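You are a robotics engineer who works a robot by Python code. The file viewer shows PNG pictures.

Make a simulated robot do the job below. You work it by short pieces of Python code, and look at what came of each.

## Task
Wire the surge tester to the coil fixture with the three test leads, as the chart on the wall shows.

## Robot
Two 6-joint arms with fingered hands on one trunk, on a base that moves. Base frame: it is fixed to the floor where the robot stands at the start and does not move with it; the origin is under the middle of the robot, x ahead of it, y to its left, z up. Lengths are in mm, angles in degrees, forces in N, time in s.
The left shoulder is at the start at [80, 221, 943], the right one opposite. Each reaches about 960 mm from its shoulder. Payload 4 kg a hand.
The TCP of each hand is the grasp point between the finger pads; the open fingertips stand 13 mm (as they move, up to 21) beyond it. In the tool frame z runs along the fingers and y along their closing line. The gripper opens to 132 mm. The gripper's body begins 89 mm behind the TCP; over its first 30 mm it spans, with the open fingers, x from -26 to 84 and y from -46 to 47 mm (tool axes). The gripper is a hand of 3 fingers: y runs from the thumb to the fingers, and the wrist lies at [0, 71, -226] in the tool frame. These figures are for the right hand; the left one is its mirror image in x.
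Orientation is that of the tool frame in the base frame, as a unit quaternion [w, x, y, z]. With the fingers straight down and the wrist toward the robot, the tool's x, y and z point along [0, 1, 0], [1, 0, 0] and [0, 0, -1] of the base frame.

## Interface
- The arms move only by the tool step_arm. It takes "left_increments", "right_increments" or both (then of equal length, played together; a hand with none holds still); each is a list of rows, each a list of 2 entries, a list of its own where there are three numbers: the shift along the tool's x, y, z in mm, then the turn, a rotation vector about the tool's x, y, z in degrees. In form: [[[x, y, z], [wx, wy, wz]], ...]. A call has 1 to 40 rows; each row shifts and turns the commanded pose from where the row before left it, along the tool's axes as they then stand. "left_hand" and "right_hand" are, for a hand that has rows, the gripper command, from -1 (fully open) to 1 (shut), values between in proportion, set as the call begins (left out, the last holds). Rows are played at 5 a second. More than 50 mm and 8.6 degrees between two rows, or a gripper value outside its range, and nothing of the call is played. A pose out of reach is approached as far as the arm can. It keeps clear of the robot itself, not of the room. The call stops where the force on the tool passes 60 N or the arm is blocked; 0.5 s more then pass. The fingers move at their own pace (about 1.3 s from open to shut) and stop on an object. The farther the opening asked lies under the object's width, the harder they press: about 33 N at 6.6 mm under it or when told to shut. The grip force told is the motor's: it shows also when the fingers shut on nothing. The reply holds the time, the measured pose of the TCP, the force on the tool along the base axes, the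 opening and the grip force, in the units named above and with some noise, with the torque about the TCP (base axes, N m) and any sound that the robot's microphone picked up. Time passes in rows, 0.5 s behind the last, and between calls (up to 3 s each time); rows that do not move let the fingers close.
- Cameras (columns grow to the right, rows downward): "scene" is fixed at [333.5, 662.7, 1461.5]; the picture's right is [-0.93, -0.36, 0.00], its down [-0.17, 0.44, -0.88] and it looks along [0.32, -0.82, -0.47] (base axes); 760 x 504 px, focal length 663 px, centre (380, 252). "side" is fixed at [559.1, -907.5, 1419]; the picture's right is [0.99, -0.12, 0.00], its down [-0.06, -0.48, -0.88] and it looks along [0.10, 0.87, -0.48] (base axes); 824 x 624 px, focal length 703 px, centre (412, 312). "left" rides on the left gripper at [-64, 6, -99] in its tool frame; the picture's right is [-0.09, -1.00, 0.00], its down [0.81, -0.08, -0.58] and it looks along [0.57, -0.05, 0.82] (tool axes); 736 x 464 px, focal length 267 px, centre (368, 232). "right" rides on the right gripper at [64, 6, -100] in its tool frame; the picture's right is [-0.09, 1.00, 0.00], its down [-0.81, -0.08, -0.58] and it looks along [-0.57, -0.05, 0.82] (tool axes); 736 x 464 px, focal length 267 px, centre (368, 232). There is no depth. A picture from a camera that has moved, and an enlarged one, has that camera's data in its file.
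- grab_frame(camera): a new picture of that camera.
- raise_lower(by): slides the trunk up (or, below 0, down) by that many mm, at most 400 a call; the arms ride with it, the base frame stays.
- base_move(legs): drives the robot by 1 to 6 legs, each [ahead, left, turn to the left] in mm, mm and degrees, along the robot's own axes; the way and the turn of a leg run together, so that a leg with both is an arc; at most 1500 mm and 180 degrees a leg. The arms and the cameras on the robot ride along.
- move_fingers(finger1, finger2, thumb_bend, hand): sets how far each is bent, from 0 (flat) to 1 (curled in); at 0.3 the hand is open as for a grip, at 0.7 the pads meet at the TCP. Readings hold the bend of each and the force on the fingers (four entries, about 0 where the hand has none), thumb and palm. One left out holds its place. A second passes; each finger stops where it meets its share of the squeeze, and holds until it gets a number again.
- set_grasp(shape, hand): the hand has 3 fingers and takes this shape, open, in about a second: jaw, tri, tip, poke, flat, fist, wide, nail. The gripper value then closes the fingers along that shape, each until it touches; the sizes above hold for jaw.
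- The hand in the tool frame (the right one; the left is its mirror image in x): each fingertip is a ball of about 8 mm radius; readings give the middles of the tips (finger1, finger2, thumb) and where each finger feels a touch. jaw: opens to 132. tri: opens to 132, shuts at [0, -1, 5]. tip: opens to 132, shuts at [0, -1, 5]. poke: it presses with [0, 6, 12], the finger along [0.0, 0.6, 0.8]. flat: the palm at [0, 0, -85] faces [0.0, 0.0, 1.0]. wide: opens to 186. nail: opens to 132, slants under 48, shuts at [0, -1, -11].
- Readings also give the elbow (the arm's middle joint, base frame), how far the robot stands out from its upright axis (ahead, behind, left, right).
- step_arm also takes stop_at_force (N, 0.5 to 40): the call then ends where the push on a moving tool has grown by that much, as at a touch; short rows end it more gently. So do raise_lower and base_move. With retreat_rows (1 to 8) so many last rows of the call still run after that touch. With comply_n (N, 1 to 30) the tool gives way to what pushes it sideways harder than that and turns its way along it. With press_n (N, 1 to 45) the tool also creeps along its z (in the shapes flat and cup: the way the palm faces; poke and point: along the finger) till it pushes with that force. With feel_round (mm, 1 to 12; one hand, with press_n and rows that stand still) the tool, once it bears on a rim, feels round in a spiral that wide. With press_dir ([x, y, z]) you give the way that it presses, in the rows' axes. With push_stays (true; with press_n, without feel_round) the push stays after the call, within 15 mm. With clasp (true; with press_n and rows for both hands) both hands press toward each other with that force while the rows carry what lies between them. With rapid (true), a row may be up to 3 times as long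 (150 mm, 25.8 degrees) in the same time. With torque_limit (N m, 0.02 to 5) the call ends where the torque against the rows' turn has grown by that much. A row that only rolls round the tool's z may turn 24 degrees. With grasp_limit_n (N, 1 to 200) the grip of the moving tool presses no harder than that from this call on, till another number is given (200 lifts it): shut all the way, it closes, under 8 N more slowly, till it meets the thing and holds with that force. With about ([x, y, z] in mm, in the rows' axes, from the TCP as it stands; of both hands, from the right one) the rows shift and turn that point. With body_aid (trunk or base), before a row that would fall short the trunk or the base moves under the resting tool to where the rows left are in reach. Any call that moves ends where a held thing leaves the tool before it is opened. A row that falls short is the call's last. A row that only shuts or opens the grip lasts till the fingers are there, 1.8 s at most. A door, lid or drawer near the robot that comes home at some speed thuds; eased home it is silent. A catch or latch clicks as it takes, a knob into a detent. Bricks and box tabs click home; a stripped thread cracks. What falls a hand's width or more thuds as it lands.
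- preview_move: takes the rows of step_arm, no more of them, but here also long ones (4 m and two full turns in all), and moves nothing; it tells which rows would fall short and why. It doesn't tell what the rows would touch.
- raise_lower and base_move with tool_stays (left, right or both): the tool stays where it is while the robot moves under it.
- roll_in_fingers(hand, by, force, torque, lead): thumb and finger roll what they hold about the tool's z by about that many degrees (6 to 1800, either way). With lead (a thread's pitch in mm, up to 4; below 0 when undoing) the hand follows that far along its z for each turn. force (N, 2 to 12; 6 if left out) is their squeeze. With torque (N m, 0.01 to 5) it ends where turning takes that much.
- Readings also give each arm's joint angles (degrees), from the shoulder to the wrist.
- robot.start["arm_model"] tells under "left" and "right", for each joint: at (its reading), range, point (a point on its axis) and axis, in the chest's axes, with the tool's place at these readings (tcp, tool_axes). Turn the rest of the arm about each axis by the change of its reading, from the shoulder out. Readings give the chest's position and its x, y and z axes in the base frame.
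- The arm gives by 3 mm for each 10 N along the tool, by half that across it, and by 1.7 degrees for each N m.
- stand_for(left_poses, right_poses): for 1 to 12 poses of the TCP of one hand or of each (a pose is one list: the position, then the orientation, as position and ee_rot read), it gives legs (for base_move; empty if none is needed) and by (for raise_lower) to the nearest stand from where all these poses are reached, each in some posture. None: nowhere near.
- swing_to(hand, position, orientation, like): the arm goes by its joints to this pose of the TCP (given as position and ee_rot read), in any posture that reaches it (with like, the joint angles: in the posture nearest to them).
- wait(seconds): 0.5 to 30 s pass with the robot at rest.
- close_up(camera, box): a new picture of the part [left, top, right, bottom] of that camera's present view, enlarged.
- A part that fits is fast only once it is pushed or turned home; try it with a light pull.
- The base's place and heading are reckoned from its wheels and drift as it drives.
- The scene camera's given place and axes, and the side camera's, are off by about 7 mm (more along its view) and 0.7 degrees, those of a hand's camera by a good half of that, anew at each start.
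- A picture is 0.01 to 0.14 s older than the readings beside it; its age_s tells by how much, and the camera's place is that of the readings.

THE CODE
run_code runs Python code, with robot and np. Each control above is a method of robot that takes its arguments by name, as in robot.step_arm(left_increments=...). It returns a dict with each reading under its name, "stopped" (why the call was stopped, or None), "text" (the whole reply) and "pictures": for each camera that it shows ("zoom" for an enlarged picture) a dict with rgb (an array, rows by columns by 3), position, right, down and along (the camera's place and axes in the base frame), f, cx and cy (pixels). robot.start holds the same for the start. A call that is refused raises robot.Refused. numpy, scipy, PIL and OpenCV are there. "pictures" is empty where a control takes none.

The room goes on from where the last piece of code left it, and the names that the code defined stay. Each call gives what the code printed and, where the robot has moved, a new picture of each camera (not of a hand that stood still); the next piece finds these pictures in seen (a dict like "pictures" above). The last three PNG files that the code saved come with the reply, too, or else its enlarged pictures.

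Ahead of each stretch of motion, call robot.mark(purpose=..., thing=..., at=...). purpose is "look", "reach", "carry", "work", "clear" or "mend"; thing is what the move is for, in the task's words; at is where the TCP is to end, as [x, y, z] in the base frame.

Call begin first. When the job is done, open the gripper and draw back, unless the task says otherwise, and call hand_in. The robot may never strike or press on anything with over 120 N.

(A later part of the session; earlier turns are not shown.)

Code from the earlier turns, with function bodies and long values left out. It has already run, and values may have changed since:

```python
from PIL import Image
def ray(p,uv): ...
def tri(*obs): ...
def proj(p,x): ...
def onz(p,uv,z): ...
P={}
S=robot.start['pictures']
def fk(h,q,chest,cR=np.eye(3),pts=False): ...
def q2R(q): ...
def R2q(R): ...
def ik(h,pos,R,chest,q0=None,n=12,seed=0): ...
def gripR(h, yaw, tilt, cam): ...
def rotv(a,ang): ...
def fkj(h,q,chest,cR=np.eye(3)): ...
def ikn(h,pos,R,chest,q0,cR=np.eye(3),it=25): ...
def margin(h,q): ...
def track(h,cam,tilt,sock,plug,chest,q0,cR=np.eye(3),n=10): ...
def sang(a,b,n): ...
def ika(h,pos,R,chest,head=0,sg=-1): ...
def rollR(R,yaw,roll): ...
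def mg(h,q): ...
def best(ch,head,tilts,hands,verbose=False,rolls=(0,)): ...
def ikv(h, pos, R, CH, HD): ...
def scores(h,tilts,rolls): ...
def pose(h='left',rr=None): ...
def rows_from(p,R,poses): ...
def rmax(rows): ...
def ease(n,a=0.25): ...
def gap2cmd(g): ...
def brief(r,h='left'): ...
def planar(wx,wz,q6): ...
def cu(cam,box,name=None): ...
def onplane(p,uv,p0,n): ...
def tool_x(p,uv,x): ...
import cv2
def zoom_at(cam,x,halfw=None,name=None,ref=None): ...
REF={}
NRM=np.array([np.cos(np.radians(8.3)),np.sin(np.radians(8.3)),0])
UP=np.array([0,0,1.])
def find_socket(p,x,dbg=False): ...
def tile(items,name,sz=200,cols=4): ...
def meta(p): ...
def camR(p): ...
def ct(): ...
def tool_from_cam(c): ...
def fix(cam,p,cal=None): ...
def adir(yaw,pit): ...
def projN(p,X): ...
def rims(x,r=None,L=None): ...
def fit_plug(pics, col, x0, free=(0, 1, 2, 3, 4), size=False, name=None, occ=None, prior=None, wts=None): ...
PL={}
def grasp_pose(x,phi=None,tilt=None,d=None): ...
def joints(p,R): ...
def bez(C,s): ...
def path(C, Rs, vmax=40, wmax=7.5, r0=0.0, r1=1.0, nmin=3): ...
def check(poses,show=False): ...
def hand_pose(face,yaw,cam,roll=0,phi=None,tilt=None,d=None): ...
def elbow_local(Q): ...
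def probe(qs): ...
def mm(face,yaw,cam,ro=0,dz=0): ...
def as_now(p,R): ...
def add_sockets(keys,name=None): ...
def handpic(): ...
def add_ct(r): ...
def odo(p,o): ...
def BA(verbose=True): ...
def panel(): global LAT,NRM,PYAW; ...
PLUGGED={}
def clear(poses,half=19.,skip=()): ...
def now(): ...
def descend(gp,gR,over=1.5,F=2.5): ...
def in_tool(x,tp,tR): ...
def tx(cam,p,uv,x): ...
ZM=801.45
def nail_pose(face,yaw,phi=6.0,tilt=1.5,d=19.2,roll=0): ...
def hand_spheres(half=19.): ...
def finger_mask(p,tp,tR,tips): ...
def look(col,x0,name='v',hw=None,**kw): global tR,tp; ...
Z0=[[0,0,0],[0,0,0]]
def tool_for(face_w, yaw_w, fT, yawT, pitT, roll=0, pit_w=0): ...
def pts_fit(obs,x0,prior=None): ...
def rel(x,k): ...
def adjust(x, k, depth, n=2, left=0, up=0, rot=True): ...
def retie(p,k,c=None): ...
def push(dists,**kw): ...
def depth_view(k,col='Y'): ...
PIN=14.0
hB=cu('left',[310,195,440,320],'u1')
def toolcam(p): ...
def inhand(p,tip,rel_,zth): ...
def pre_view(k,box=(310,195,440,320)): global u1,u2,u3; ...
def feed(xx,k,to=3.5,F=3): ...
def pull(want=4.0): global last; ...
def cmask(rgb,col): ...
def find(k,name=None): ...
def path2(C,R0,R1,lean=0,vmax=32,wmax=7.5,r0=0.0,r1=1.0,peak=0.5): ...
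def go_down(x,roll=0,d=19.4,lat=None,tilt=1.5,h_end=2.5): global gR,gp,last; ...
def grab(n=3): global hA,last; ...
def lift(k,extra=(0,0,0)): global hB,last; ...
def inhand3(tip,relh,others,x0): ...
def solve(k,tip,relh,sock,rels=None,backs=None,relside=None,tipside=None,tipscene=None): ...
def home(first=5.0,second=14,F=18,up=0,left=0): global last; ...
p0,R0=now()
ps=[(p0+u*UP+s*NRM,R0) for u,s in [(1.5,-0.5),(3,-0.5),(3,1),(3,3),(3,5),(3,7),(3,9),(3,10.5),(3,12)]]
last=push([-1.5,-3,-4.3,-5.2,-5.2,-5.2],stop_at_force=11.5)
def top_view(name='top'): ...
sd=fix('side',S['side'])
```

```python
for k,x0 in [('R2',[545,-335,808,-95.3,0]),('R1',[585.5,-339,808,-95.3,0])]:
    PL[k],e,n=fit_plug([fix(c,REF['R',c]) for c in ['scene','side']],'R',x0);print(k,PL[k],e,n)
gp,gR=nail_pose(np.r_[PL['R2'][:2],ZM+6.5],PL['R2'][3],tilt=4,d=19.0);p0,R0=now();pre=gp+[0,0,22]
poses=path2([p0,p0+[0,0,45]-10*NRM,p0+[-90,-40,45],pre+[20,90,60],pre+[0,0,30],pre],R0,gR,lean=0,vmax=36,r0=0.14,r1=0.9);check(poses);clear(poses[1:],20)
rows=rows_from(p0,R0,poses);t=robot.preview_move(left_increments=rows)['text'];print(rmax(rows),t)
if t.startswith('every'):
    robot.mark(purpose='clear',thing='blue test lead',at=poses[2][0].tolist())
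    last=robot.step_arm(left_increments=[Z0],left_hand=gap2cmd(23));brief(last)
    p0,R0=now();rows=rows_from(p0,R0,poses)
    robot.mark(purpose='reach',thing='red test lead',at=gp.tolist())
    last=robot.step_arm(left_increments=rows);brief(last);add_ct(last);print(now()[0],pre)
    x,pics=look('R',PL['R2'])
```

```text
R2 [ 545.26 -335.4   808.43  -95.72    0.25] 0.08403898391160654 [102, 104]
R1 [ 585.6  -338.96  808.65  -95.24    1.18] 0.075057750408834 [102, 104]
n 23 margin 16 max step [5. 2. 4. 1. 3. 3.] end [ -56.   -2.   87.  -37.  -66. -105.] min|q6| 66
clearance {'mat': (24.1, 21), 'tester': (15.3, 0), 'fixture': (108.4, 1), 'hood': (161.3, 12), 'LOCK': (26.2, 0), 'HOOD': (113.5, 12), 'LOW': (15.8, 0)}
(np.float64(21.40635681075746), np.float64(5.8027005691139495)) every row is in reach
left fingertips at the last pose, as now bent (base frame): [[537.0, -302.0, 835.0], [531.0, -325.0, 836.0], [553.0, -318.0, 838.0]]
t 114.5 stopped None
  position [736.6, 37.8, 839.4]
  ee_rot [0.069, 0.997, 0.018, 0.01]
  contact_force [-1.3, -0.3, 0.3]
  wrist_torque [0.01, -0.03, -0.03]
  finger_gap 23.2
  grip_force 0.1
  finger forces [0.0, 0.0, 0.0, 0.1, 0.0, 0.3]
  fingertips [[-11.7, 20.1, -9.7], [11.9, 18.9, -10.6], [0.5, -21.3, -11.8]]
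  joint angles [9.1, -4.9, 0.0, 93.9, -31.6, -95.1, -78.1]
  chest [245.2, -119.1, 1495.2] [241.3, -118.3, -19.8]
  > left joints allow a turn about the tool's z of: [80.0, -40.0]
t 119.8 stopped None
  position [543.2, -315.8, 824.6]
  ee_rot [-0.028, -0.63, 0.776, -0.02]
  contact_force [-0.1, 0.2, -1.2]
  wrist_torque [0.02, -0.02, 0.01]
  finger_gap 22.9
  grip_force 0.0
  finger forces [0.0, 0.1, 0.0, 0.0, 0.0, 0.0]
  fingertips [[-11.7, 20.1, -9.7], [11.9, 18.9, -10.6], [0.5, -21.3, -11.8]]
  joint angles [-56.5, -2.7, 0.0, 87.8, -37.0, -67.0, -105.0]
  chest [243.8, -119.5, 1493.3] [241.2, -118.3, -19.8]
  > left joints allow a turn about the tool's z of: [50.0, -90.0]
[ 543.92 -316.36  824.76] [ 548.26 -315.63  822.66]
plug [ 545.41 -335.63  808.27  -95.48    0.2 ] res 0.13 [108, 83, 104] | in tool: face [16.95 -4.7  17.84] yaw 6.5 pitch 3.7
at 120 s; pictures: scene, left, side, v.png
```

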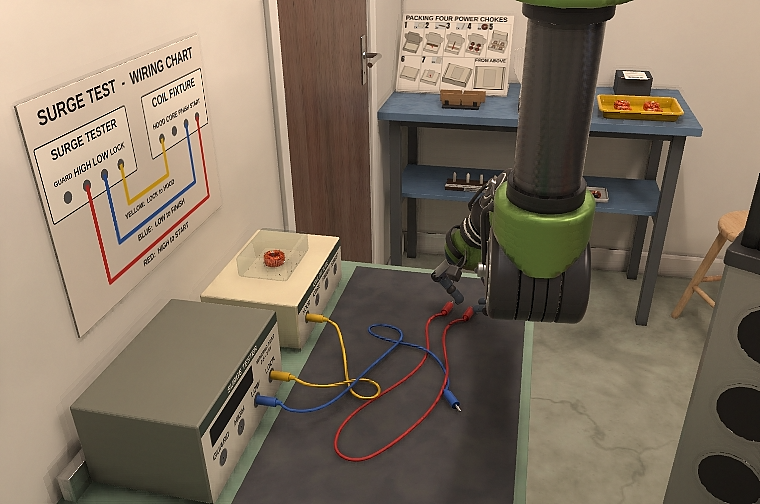

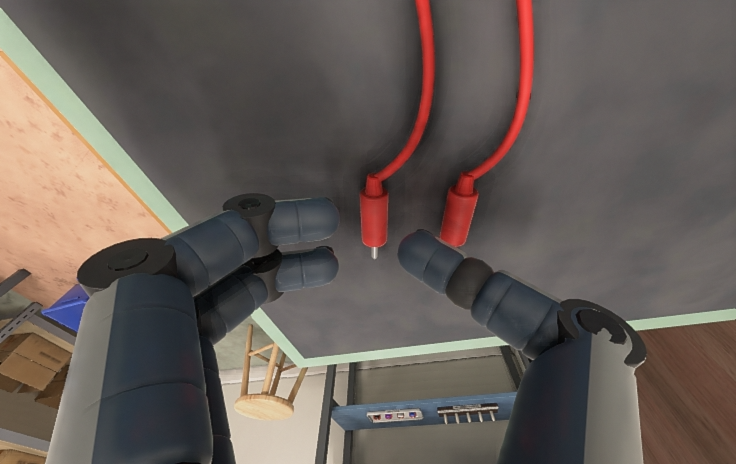

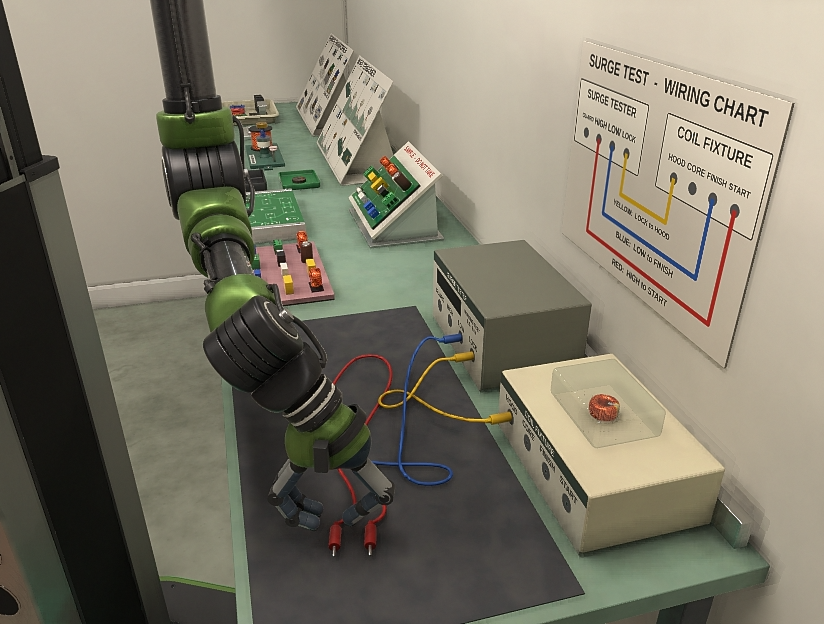

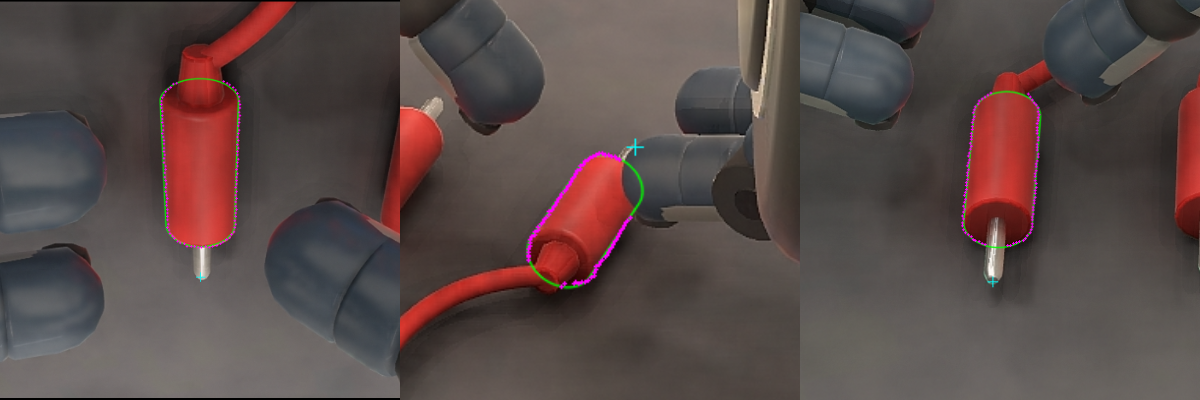

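```python
COL='R'
go_down(x,lat=21.3,tilt=3.5,d=18.8,h_end=3.5)
x,pics=look('R',x)
hA=cu('left',[310,195,440,320],'u1')
```

```text
tips lateral [np.float64(20.0), np.float64(21.3), np.float64(-19.9)]
t 121.4 stopped None
  position [545.7, -315.1, 804.1]
  ee_rot [-0.025, -0.632, 0.774, -0.021]
  contact_force [0.2, 0.3, 0.4]
  wrist_torque [0.02, -0.06, 0.01]
  finger_gap 22.9
  grip_force 0.0
  finger forces [0.0, 0.0, 0.0, 0.0, 0.0, 0.0]
  fingertips [[-11.7, 20.1, -9.7], [11.9, 18.9, -10.6], [0.5, -21.3, -11.8]]
  joint angles [-56.5, -1.7, 0.0, 83.1, -38.6, -64.5, -102.0]
  chest [243.9, -119.8, 1493.3] [241.3, -118.3, -19.8]
  > left joints allow a turn about the tool's z of: [50.0, -300.0]
[ 545.55 -315.61  804.  ] [ 545.98 -315.77  801.07]
plug [ 545.32 -335.59  808.28  -95.37   -0.47] res 0.15 [23, 107, 104] | in tool: face [19.33 -3.81 -3.14] yaw 6.1 pitch 4.2
at 121 s; pictures: scene, left, side, v.png, u1.png
```

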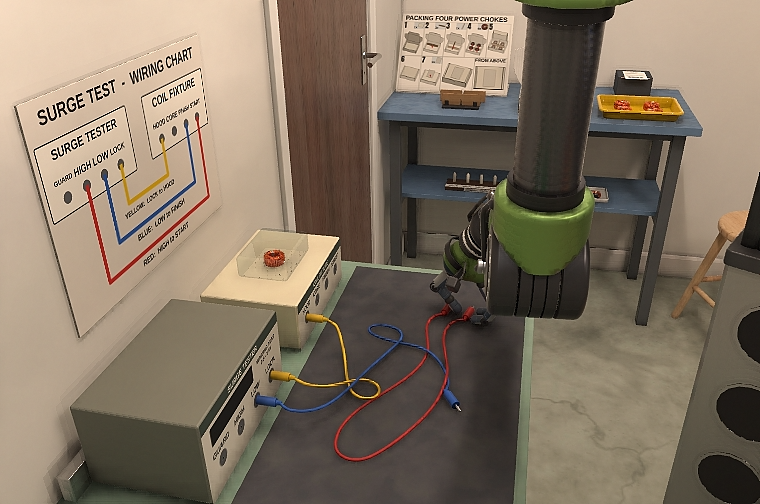

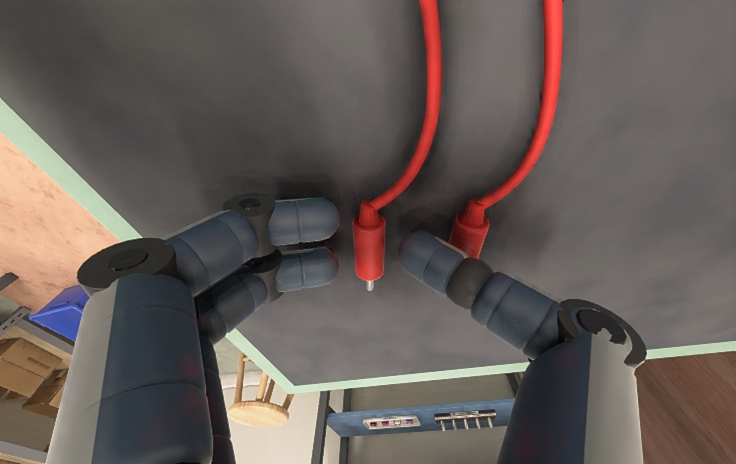

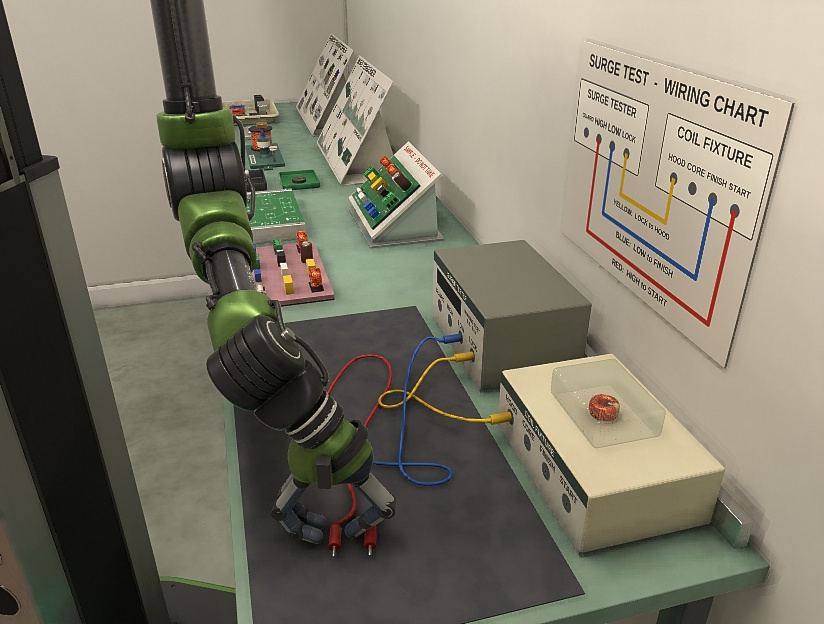

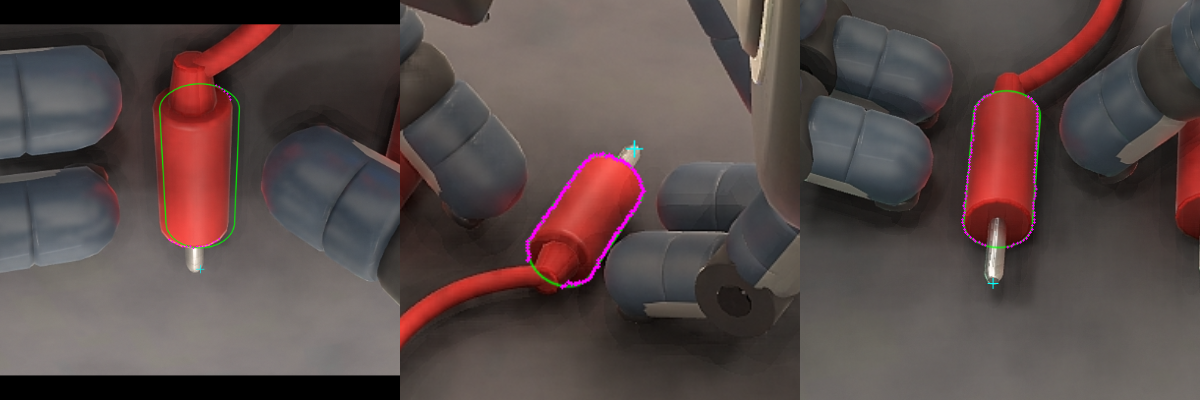

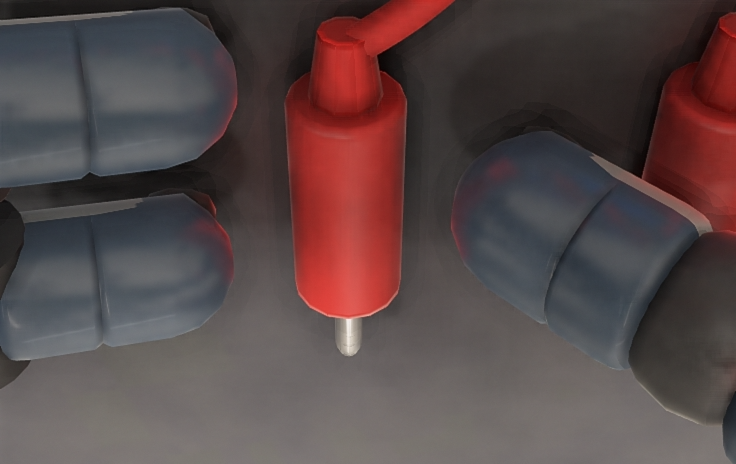

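```python
top_view()
h=cu('left',[310,195,440,320],'u1')
p=robot.grab_frame(camera='scene')['pictures']['scene'];Image.fromarray(p['rgb']).save('sc.png')
```

```text
at 121 s; pictures: top.png, u1.png, sc.png
```

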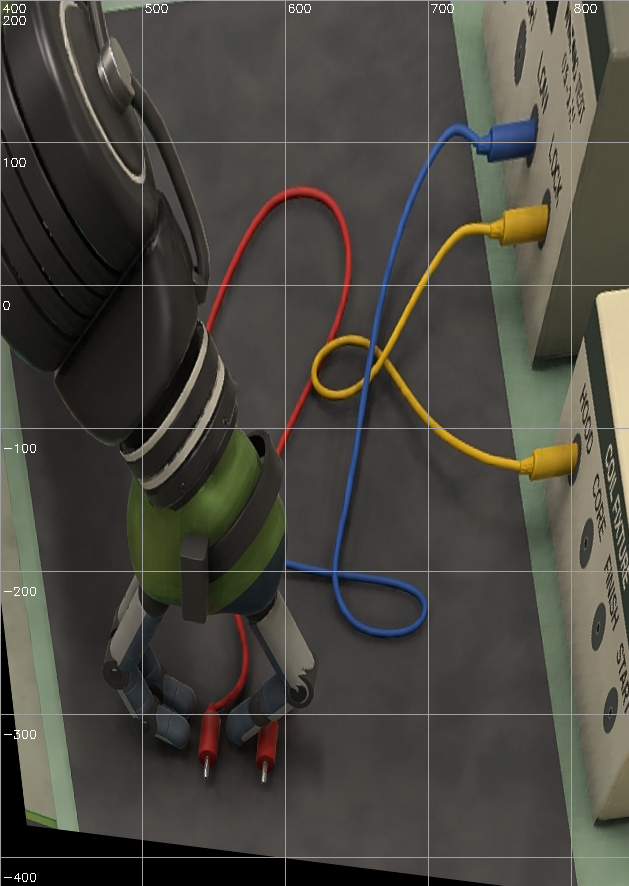

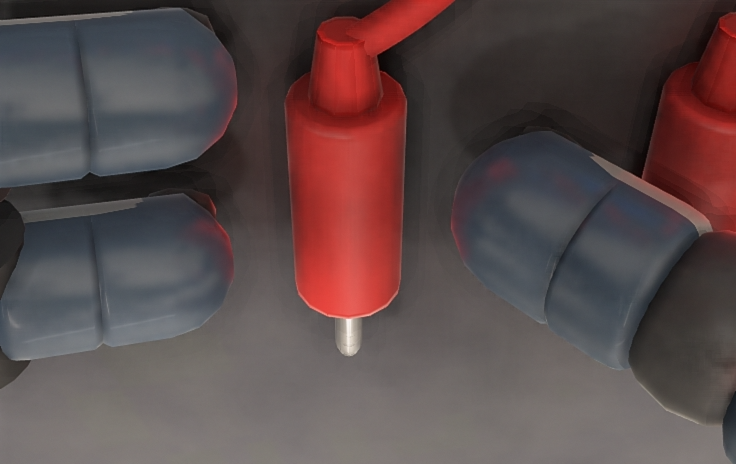

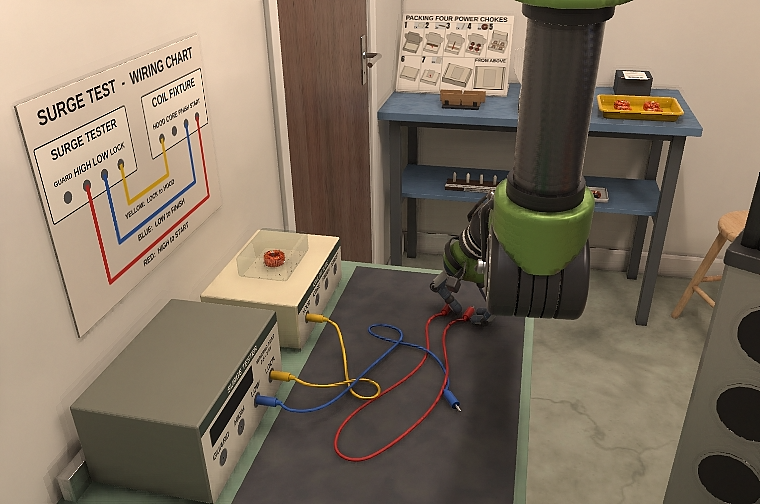

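```python
last=robot.step_arm(left_increments=[[[-1.0,0,0],[0,0,0]],Z0,Z0],press_n=3);print(last['left_position'],last['left_contact_force'],last['left_finger forces'])
last=robot.step_arm(left_increments=[Z0]*2,left_hand=1,grasp_limit_n=5,press_n=3);brief(last);add_ct(last);print(now()[0])
hA=cu('left',[310,195,440,320],'u1')
```

```text
[547.2, -314.4, 801.0] [-0.7, 0.5, 0.1] [0.0, 0.0, 0.1, 0.1, 0.4, 0.1]
t 123.9 stopped None
  position [547.5, -314.6, 801.1]
  ee_rot [-0.025, -0.632, 0.774, -0.021]
  contact_force [1.3, 0.0, 0.7]
  wrist_torque [-0.01, 0.0, -0.01]
  finger_gap 8.7
  grip_force 5.0
  finger forces [1.6, 1.9, 0.1, 0.0, 5.0, 0.0]
  fingertips [[-12.3, 12.0, -10.1], [11.7, 12.0, -11.6], [0.6, -13.4, -12.9]]
  joint angles [-56.3, -1.6, 0.0, 82.3, -38.8, -63.9, -101.7]
  chest [243.8, -119.7, 1493.3] [241.3, -118.3, -19.8]
  > left joints allow a turn about the tool's z of: [50.0, -300.0]
[ 546.84 -314.49  800.75]
at 124 s; pictures: scene, left, side, u1.png
```

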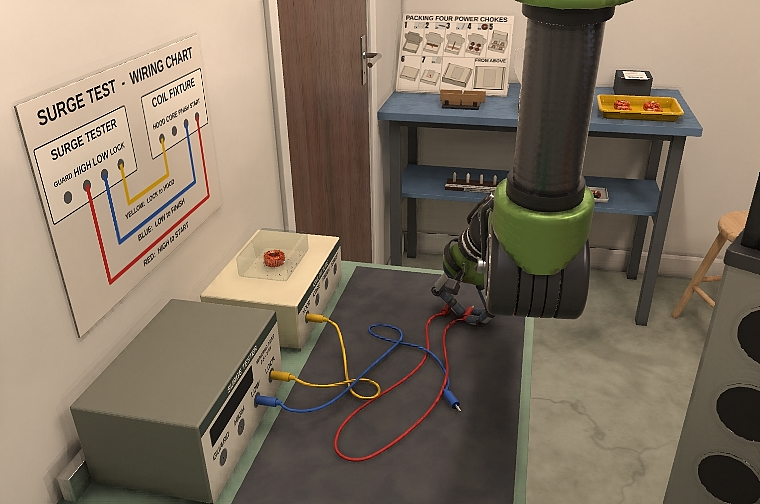

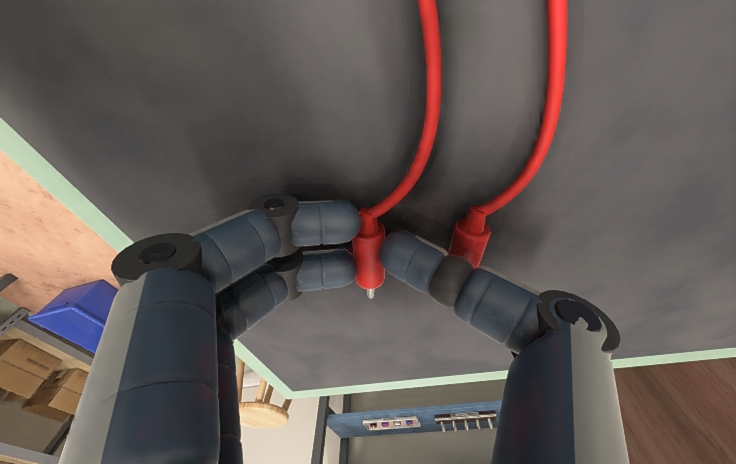

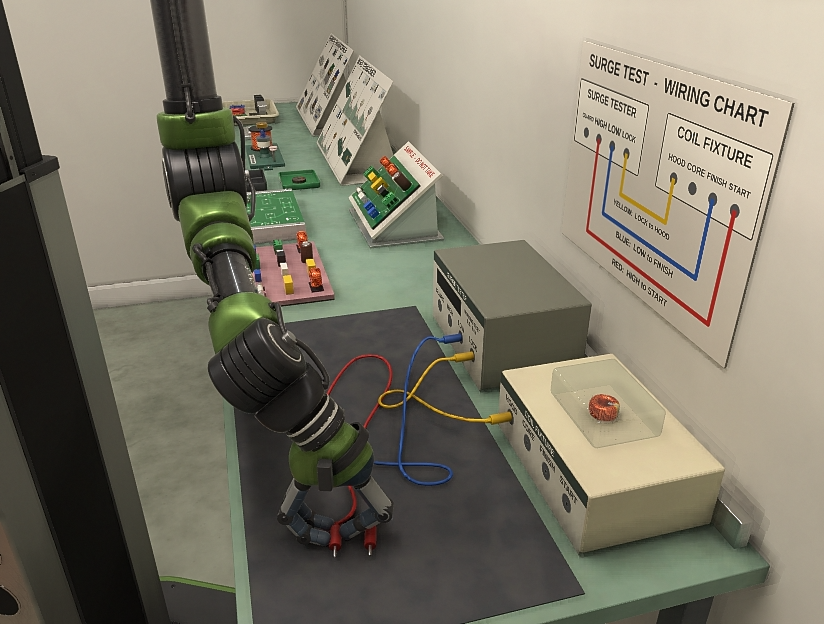

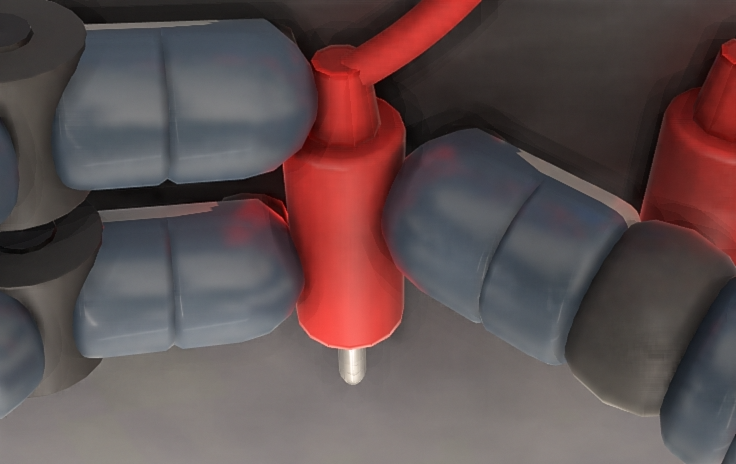

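```python
print(lift('HIGH'));top_view()
```

```text
t 125.0 stopped None
  position [545.6, -314.9, 819.0]
  ee_rot [-0.025, -0.632, 0.774, -0.021]
  contact_force [-0.3, -0.2, 0.3]
  wrist_torque [0.01, -0.03, 0.0]
  finger_gap 8.7
  grip_force 4.6
  finger forces [1.6, 1.6, 0.1, 0.0, 2.9, 0.1]
  fingertips [[-12.3, 12.0, -10.1], [11.7, 12.0, -11.6], [0.6, -13.4, -12.9]]
  joint angles [-56.5, -2.2, 0.0, 86.3, -37.8, -66.6, -103.9]
  chest [243.8, -119.7, 1493.3] [241.2, -118.3, -19.8]
  > left joints allow a turn about the tool's z of: [50.0, -100.0]
[-0.92 -0.49 18.58]
at 125 s; pictures: scene, left, side, u1.png, top.png
```

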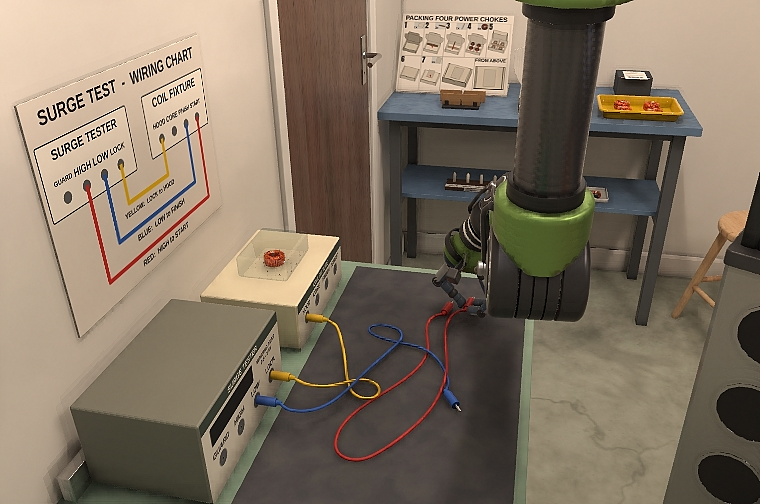

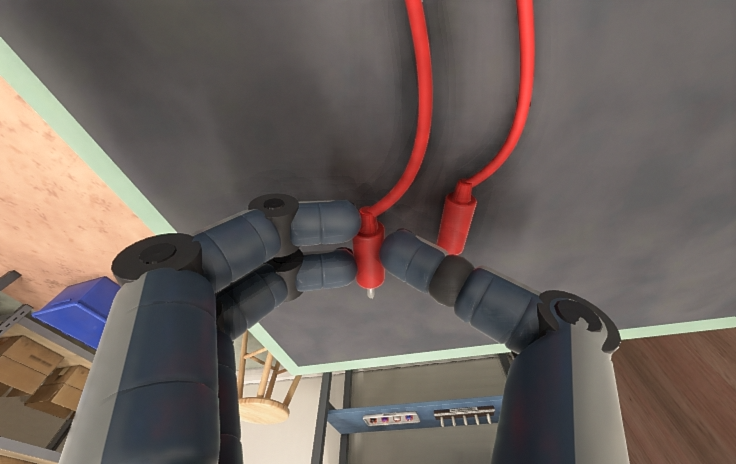

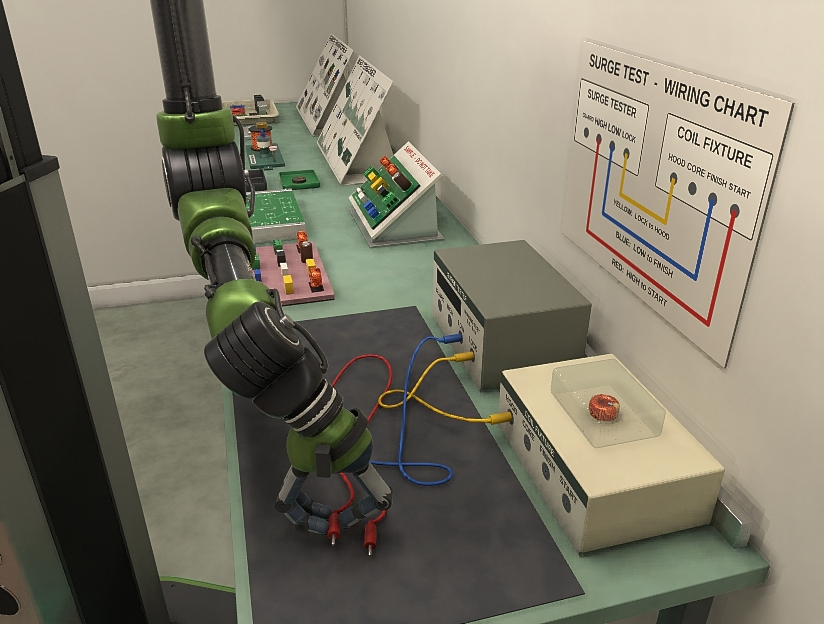

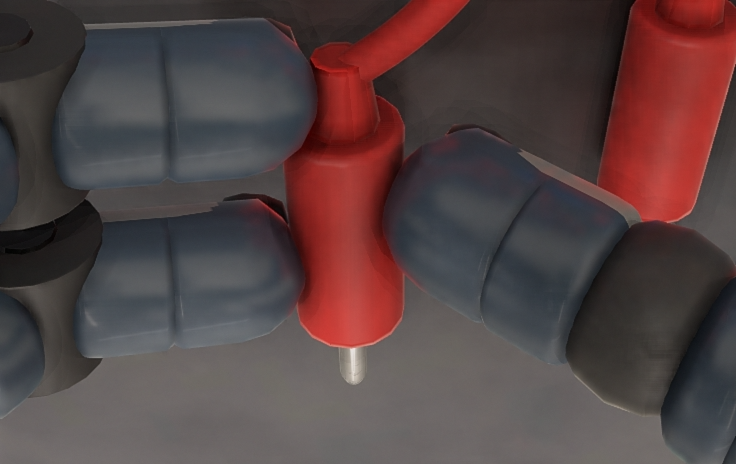

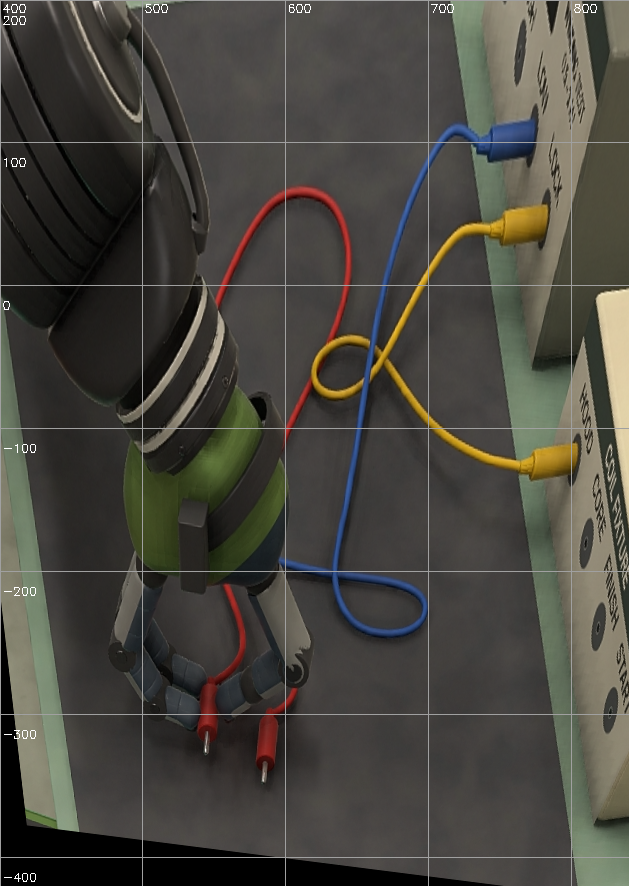

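```python
IH=inhand(hB,(353,385),(335,57),-7.3)
z=cu('scene',[300,290,500,470],'z1')
z=cu('scene',[400,340,480,420],'z2')
z=zoom_at('side',np.array([545,-325,826.]),halfw=40,name='z3',ref=fix('side',S['side']))
zs=z
```

```text
in hand [20.78 -2.84 -6.77  7.75  1.44]
at 125 s; pictures: z1.png, z2.png, z3.png
```

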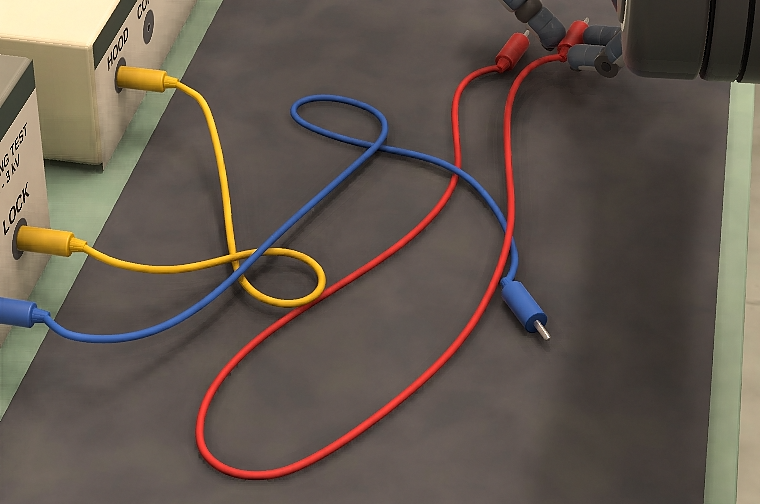

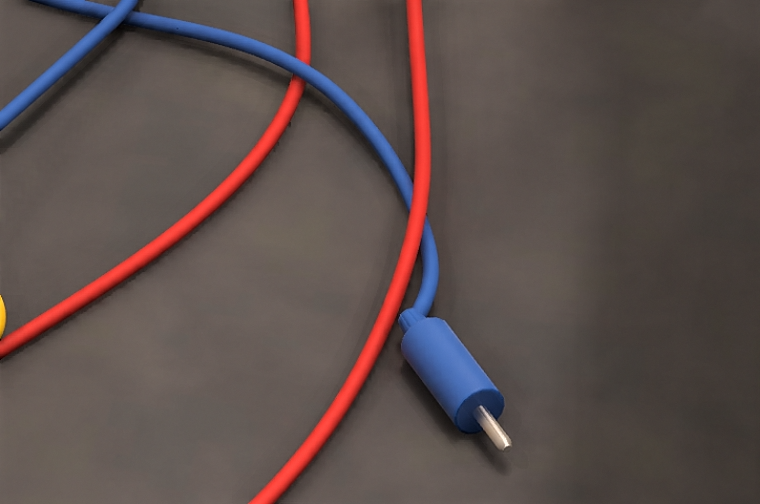

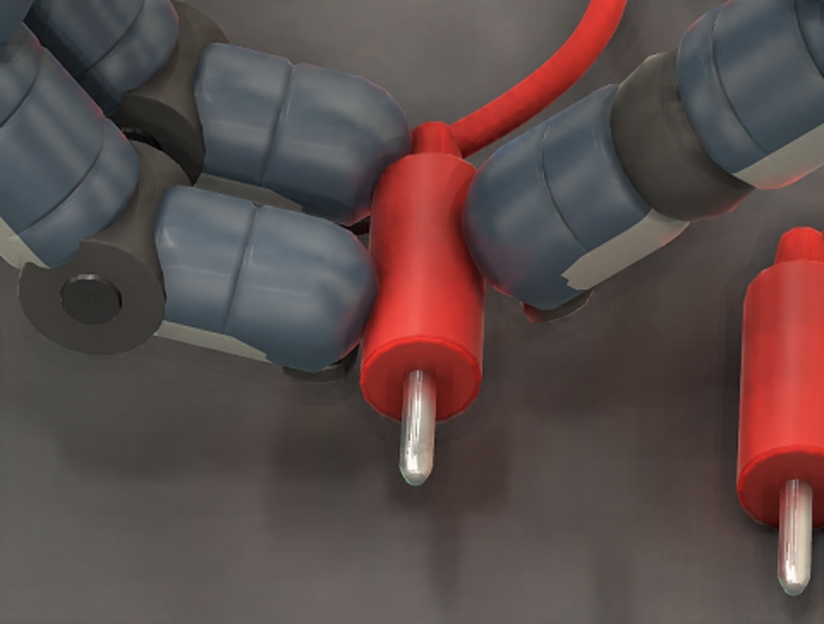

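```python
t_,R_=now();x0=np.r_[t_+R_@IH[0],-95,0]
IH3=inhand3((353,385),(335,57),[(fix('side',zs),14,(416,483))],x0)
print(IH,IH3)
k='HIGH'
for roll in (0,-4,4):
    ip,iR=tool_for(P[k]-(PIN+4)*NRM,PYAW,*IH3,roll=roll,pit_w=0)
    print(roll,ip,iR[:,2]);check([(ip,iR),(ip+18*NRM,iR)]);clear([(ip,iR),(ip+18*NRM,iR)],half=13);clear([(ip+18*NRM,iR)],half=21)
```

```text
[ 545.21 -336.59  826.71  -93.15    3.08] [ 1.38 -0.12  0.01 -0.   -1.04 -0.03] in tool [21.75 -3.64 -5.99] [8.4  0.57] zth -6.206286108166568
in hand [21.55 -2.91 -5.93  7.77  0.73]
[array([20.78, -2.84, -6.77]), np.float64(7.7455099704424235), np.float64(1.443275484459627)] [array([21.55, -2.91, -5.93]), np.float64(7.771312031983261), np.float64(0.7340666121792657)]
0 [711.8   90.53 835.37] [ 0.01  0.   -1.  ]
n 2 margin 23 max step [1. 3. 3. 0. 0. 1.] end [ 13.  -6.  93. -40. -92. -82.] min|q6| 92
clearance {'mat': (37.5, 1), 'tester': (2.9, 1), 'fixture': (160.7, 1), 'hood': (190.7, 1), 'LOCK': (52.4, 0), 'HOOD': (197.9, 0), 'LOW': (6.9, 1)}
clearance {'mat': (37.5, 0), 'tester': (2.5, 0), 'fixture': (156.8, 0), 'hood': (190.7, 0), 'LOCK': (48.7, 0), 'HOOD': (194.0, 0), 'LOW': (1.6, 0)}
-4 [711.86  90.11 835.38] [ 0.02 -0.07 -1.  ]
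n 2 margin 25 max step [1. 3. 3. 0. 0. 1.] end [ 16.  -7.  94. -36. -90. -84.] min|q6| 90
clearance {'mat': (37.6, 1), 'tester': (2.9, 1), 'fixture': (163.9, 1), 'hood': (205.9, 1), 'LOCK': (56.8, 1), 'HOOD': (201.8, 0), 'LOW': (9.3, 1)}
clearance {'mat': (37.0, 0), 'tester': (2.5, 0), 'fixture': (160.0, 0), 'hood': (205.9, 0), 'LOCK': (52.5, 0), 'HOOD': (198.0, 0), 'LOW': (4.6, 0)}
4 [711.74  90.96 835.38] [ 0.    0.07 -1.  ]
n 2 margin 21 max step [1. 3. 3. 0. 1. 1.] end [ 11.  -5.  91. -43. -94. -80.] min|q6| 94
clearance {'mat': (36.7, 1), 'tester': (2.9, 1), 'fixture': (156.7, 1), 'hood': (175.5, 1), 'LOCK': (47.7, 1), 'HOOD': (194.3, 0), 'LOW': (4.7, 0)}
clearance {'mat': (36.1, 0), 'tester': (2.5, 0), 'fixture': (153.9, 0), 'hood': (175.5, 0), 'LOCK': (44.4, 0), 'HOOD': (190.4, 0), 'LOW': (-1.3, 0)}
at 125 s; pictures: none, as the robot has not moved
```

```python
IH=[(np.array(IH[0])+np.array(IH3[0]))/2,7.76,1.1]
ip,iR=tool_for(P[k]-(PIN+4.5)*NRM,PYAW,*IH,roll=-2,pit_w=0.8)
p0,R0=now()
C=[p0,p0+[25,0,62],np.array([700,-240,885.]),np.array([625,20,915.]),ip-95*NRM+[0,0,12],ip-35*NRM,ip]
poses=path2(C,R0,iR,lean=0,vmax=30,wmax=7,r0=0.03,r1=0.72)
check(poses,True);clear(poses,13)
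rows=rows_from(p0,R0,poses);print(robot.preview_move(left_increments=rows)['text'])
```

```text
n 28 margin 17 max step [5. 3. 3. 0. 3. 2.] end [ 13. -10.  97. -38. -90. -81.] min|q6| 67
[ 547.57 -314.86  822.98] [ -56.   -2.   87.  -37.  -67. -105.]
[ 553.38 -313.31  832.07] [ -55.   -3.   89.  -37.  -68. -106.]
[ 562.15 -308.88  841.6 ] [ -54.   -3.   90.  -37.  -70. -106.]
[ 573.26 -300.39  850.74] [ -52.   -3.   92.  -37.  -73. -105.]
[ 584.79 -288.09  858.55] [ -50.   -4.   94.  -37.  -75. -104.]
[ 595.3  -273.17  864.78] [ -48.   -4.   96.  -37.  -78. -102.]
[ 604.25 -256.82  869.63] [ -46.   -5.   98.  -38.  -81. -100.]
[ 611.81 -239.47  873.43] [-44.  -6. 100. -38. -83. -98.]
[ 618.12 -221.38  876.41] [-42.  -8. 101. -38. -85. -96.]
[ 623.35 -202.77  878.69] [-40.  -9. 103. -39. -87. -95.]
[ 627.65 -183.78  880.36] [-37. -10. 104. -39. -89. -93.]
[ 631.13 -164.53  881.47] [-35. -11. 106. -39. -91. -91.]
[ 633.92 -145.1   882.05] [-33. -12. 107. -39. -92. -89.]
[ 636.13 -125.58  882.14] [-30. -14. 108. -39. -94. -87.]
[ 637.86 -106.01  881.73] [-27. -15. 109. -39. -95. -85.]
[639.23 -86.46 880.82] [-24. -16. 110. -39. -96. -84.]
[640.34 -66.97 879.4 ] [-21. -17. 110. -39. -97. -82.]
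[641.32 -47.57 877.43] [-18. -18. 110. -38. -97. -81.]
[642.32 -28.31 874.89] [-14. -18. 111. -38. -98. -80.]
[643.55  -9.21 871.69] [-10. -19. 110. -38. -98. -78.]
[645.27   9.71 867.75] [ -6. -19. 110. -38. -98. -77.]
[647.95  28.45 862.91] [ -2. -19. 109. -38. -98. -76.]
[652.48  47.07 856.87] [  2. -18. 107. -38. -98. -76.]
[662.51  67.63 848.06] [  7. -17. 105. -38. -95. -77.]
[679.39  81.9  839.67] [ 11. -15. 102. -38. -92. -80.]
[696.42  87.66 835.59] [ 12. -12.  99. -38. -91. -81.]
[707.9   89.71 834.59] [ 13. -10.  97. -38. -90. -81.]
[711.87  90.29 834.52] [ 13. -10.  97. -38. -90. -81.]
clearance {'mat': (24.5, 0), 'tester': (20.2, 27), 'fixture': (100.3, 11), 'hood': (132.5, 9), 'LOCK': (54.2, 27), 'HOOD': (98.8, 9), 'LOW': (7.6, 27)}
every row is in reach
left fingertips at the last pose, as now bent (base frame): [[699.0, 79.0, 846.0], [723.0, 80.0, 847.0], [711.0, 104.0, 847.0]]
at 125 s; pictures: scene, side
```

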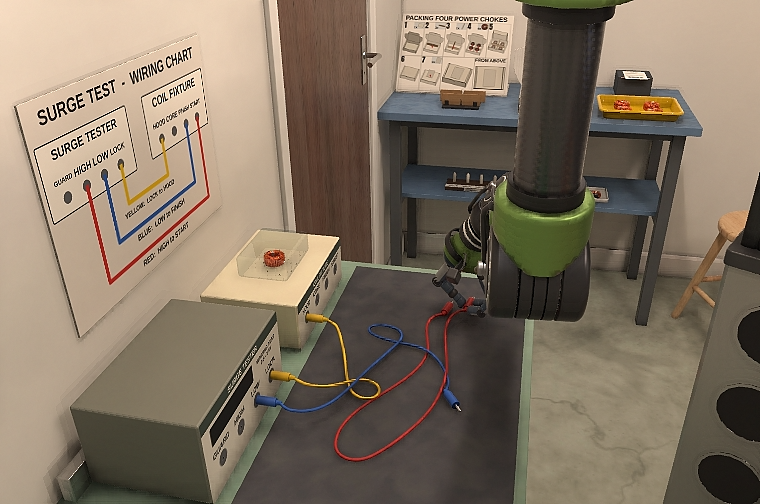

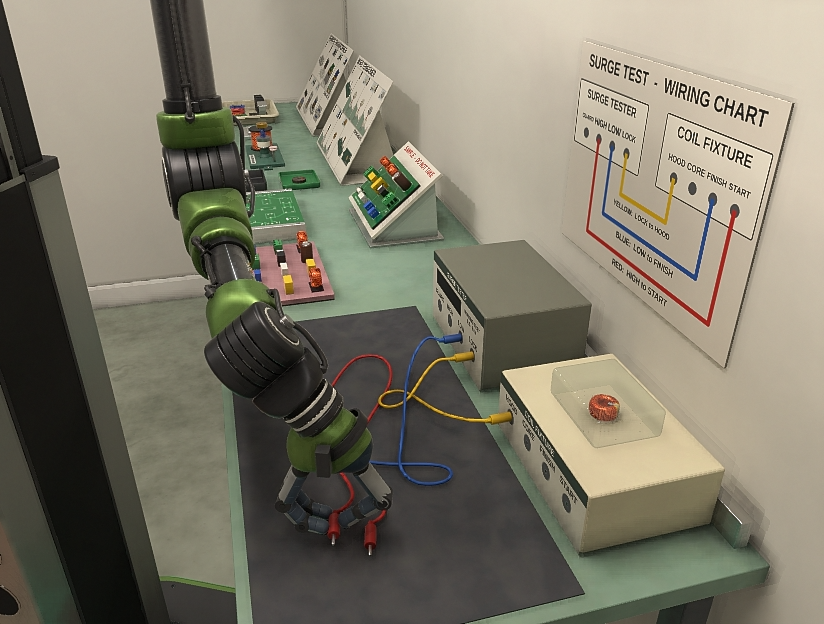

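```python
last=robot.step_arm(left_increments=rows,left_hand=1,grasp_limit_n=6,stop_at_force=None) if False else robot.step_arm(left_increments=rows,left_hand=1,grasp_limit_n=6)
brief(last);add_ct(last);print(now()[0],ip)
pre_view('HIGH')
```

```text
t 131.0 stopped None
  position [711.5, 91.4, 831.2]
  ee_rot [0.014, 1.0, 0.003, 0.019]
  contact_force [0.6, 0.1, -0.4]
  wrist_torque [-0.02, 0.02, 0.02]
  finger_gap 7.9
  grip_force 6.3
  finger forces [2.4, 2.0, 0.1, 0.1, 4.3, 0.0]
  fingertips [[-11.8, 11.2, -11.4], [11.7, 12.0, -11.6], [0.3, -12.7, -11.5]]
  joint angles [13.1, -9.9, 0.0, 96.6, -38.3, -89.9, -81.1]
  chest [245.0, -118.0, 1493.6] [241.2, -118.3, -19.8]
  > left joints allow a turn about the tool's z of: [80.0, -50.0]
[712.26  91.24 831.68] [711.87  90.29 834.52]
socket [351.21 418.66] [349.9  411.53]
at 131 s; pictures: scene, left, side, u1.png, u2.png, u3.png
```

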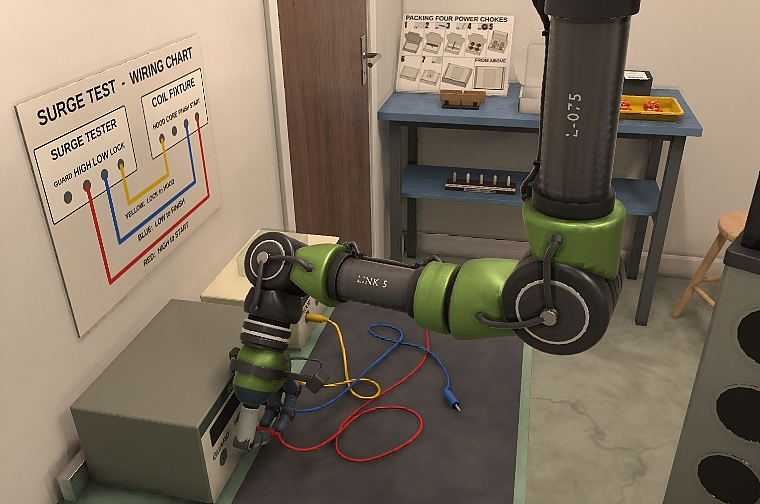

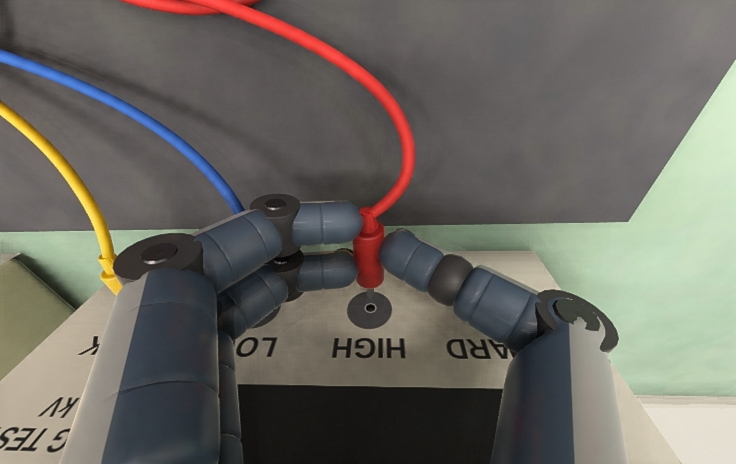

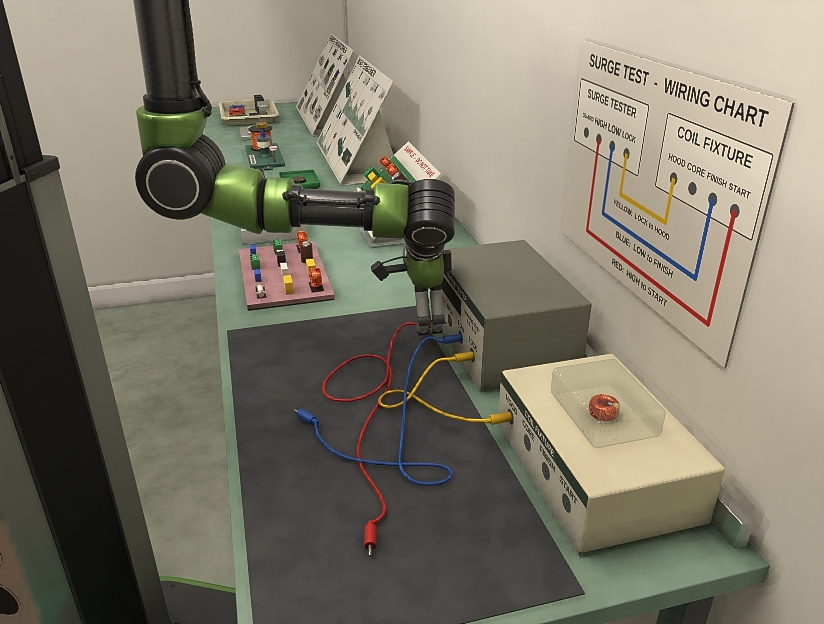

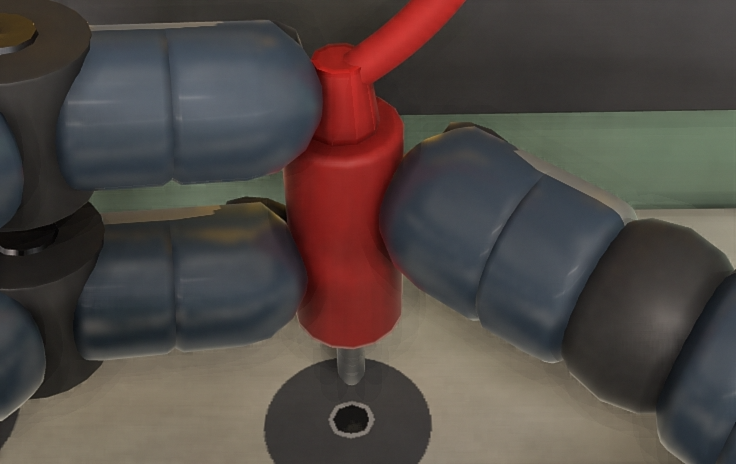

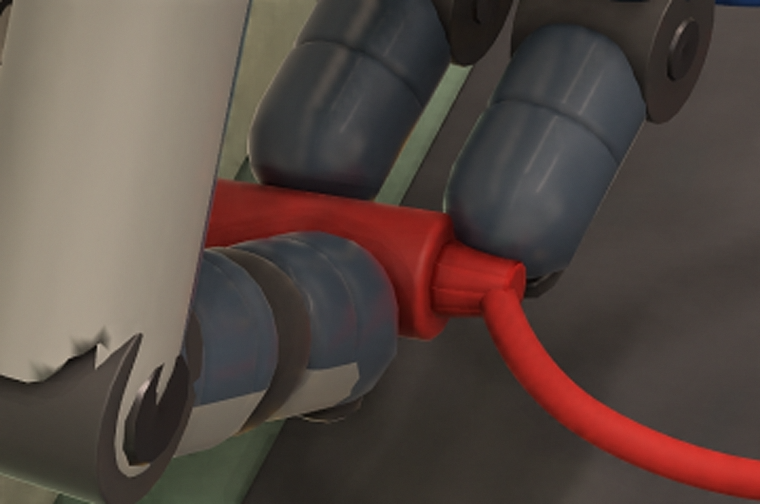

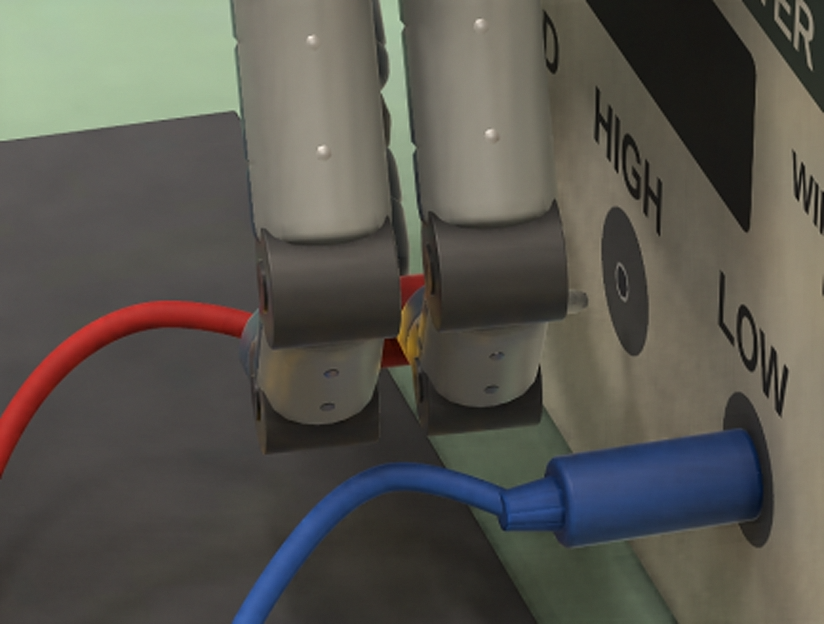

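```python
xx=solve('HIGH',(351,385),(336,58),(351.2,418.7),rels=(518,281),backs=(432,275),tipside=(587,299))
z=cu('side',[380,235,480,345],'z1')
z=cu('scene',[190,330,330,470],'z2')
```

```text
camera shift [-0.52 -0.24 -0.72]
[731.87  93.67 840.21   7.47  -1.02] [-0.17 -0.62 -0.3   0.64 -1.35  0.93  2.82 -0.4   0.14 -0.87]
tip rel socket: in -5.4 left 0.1 up -1.6 | yaw err -0.7 pitch -1.0
in tool [19.17 -2.3  -7.34] [7.33 3.12]
at 131 s; pictures: z1.png, z2.png
```

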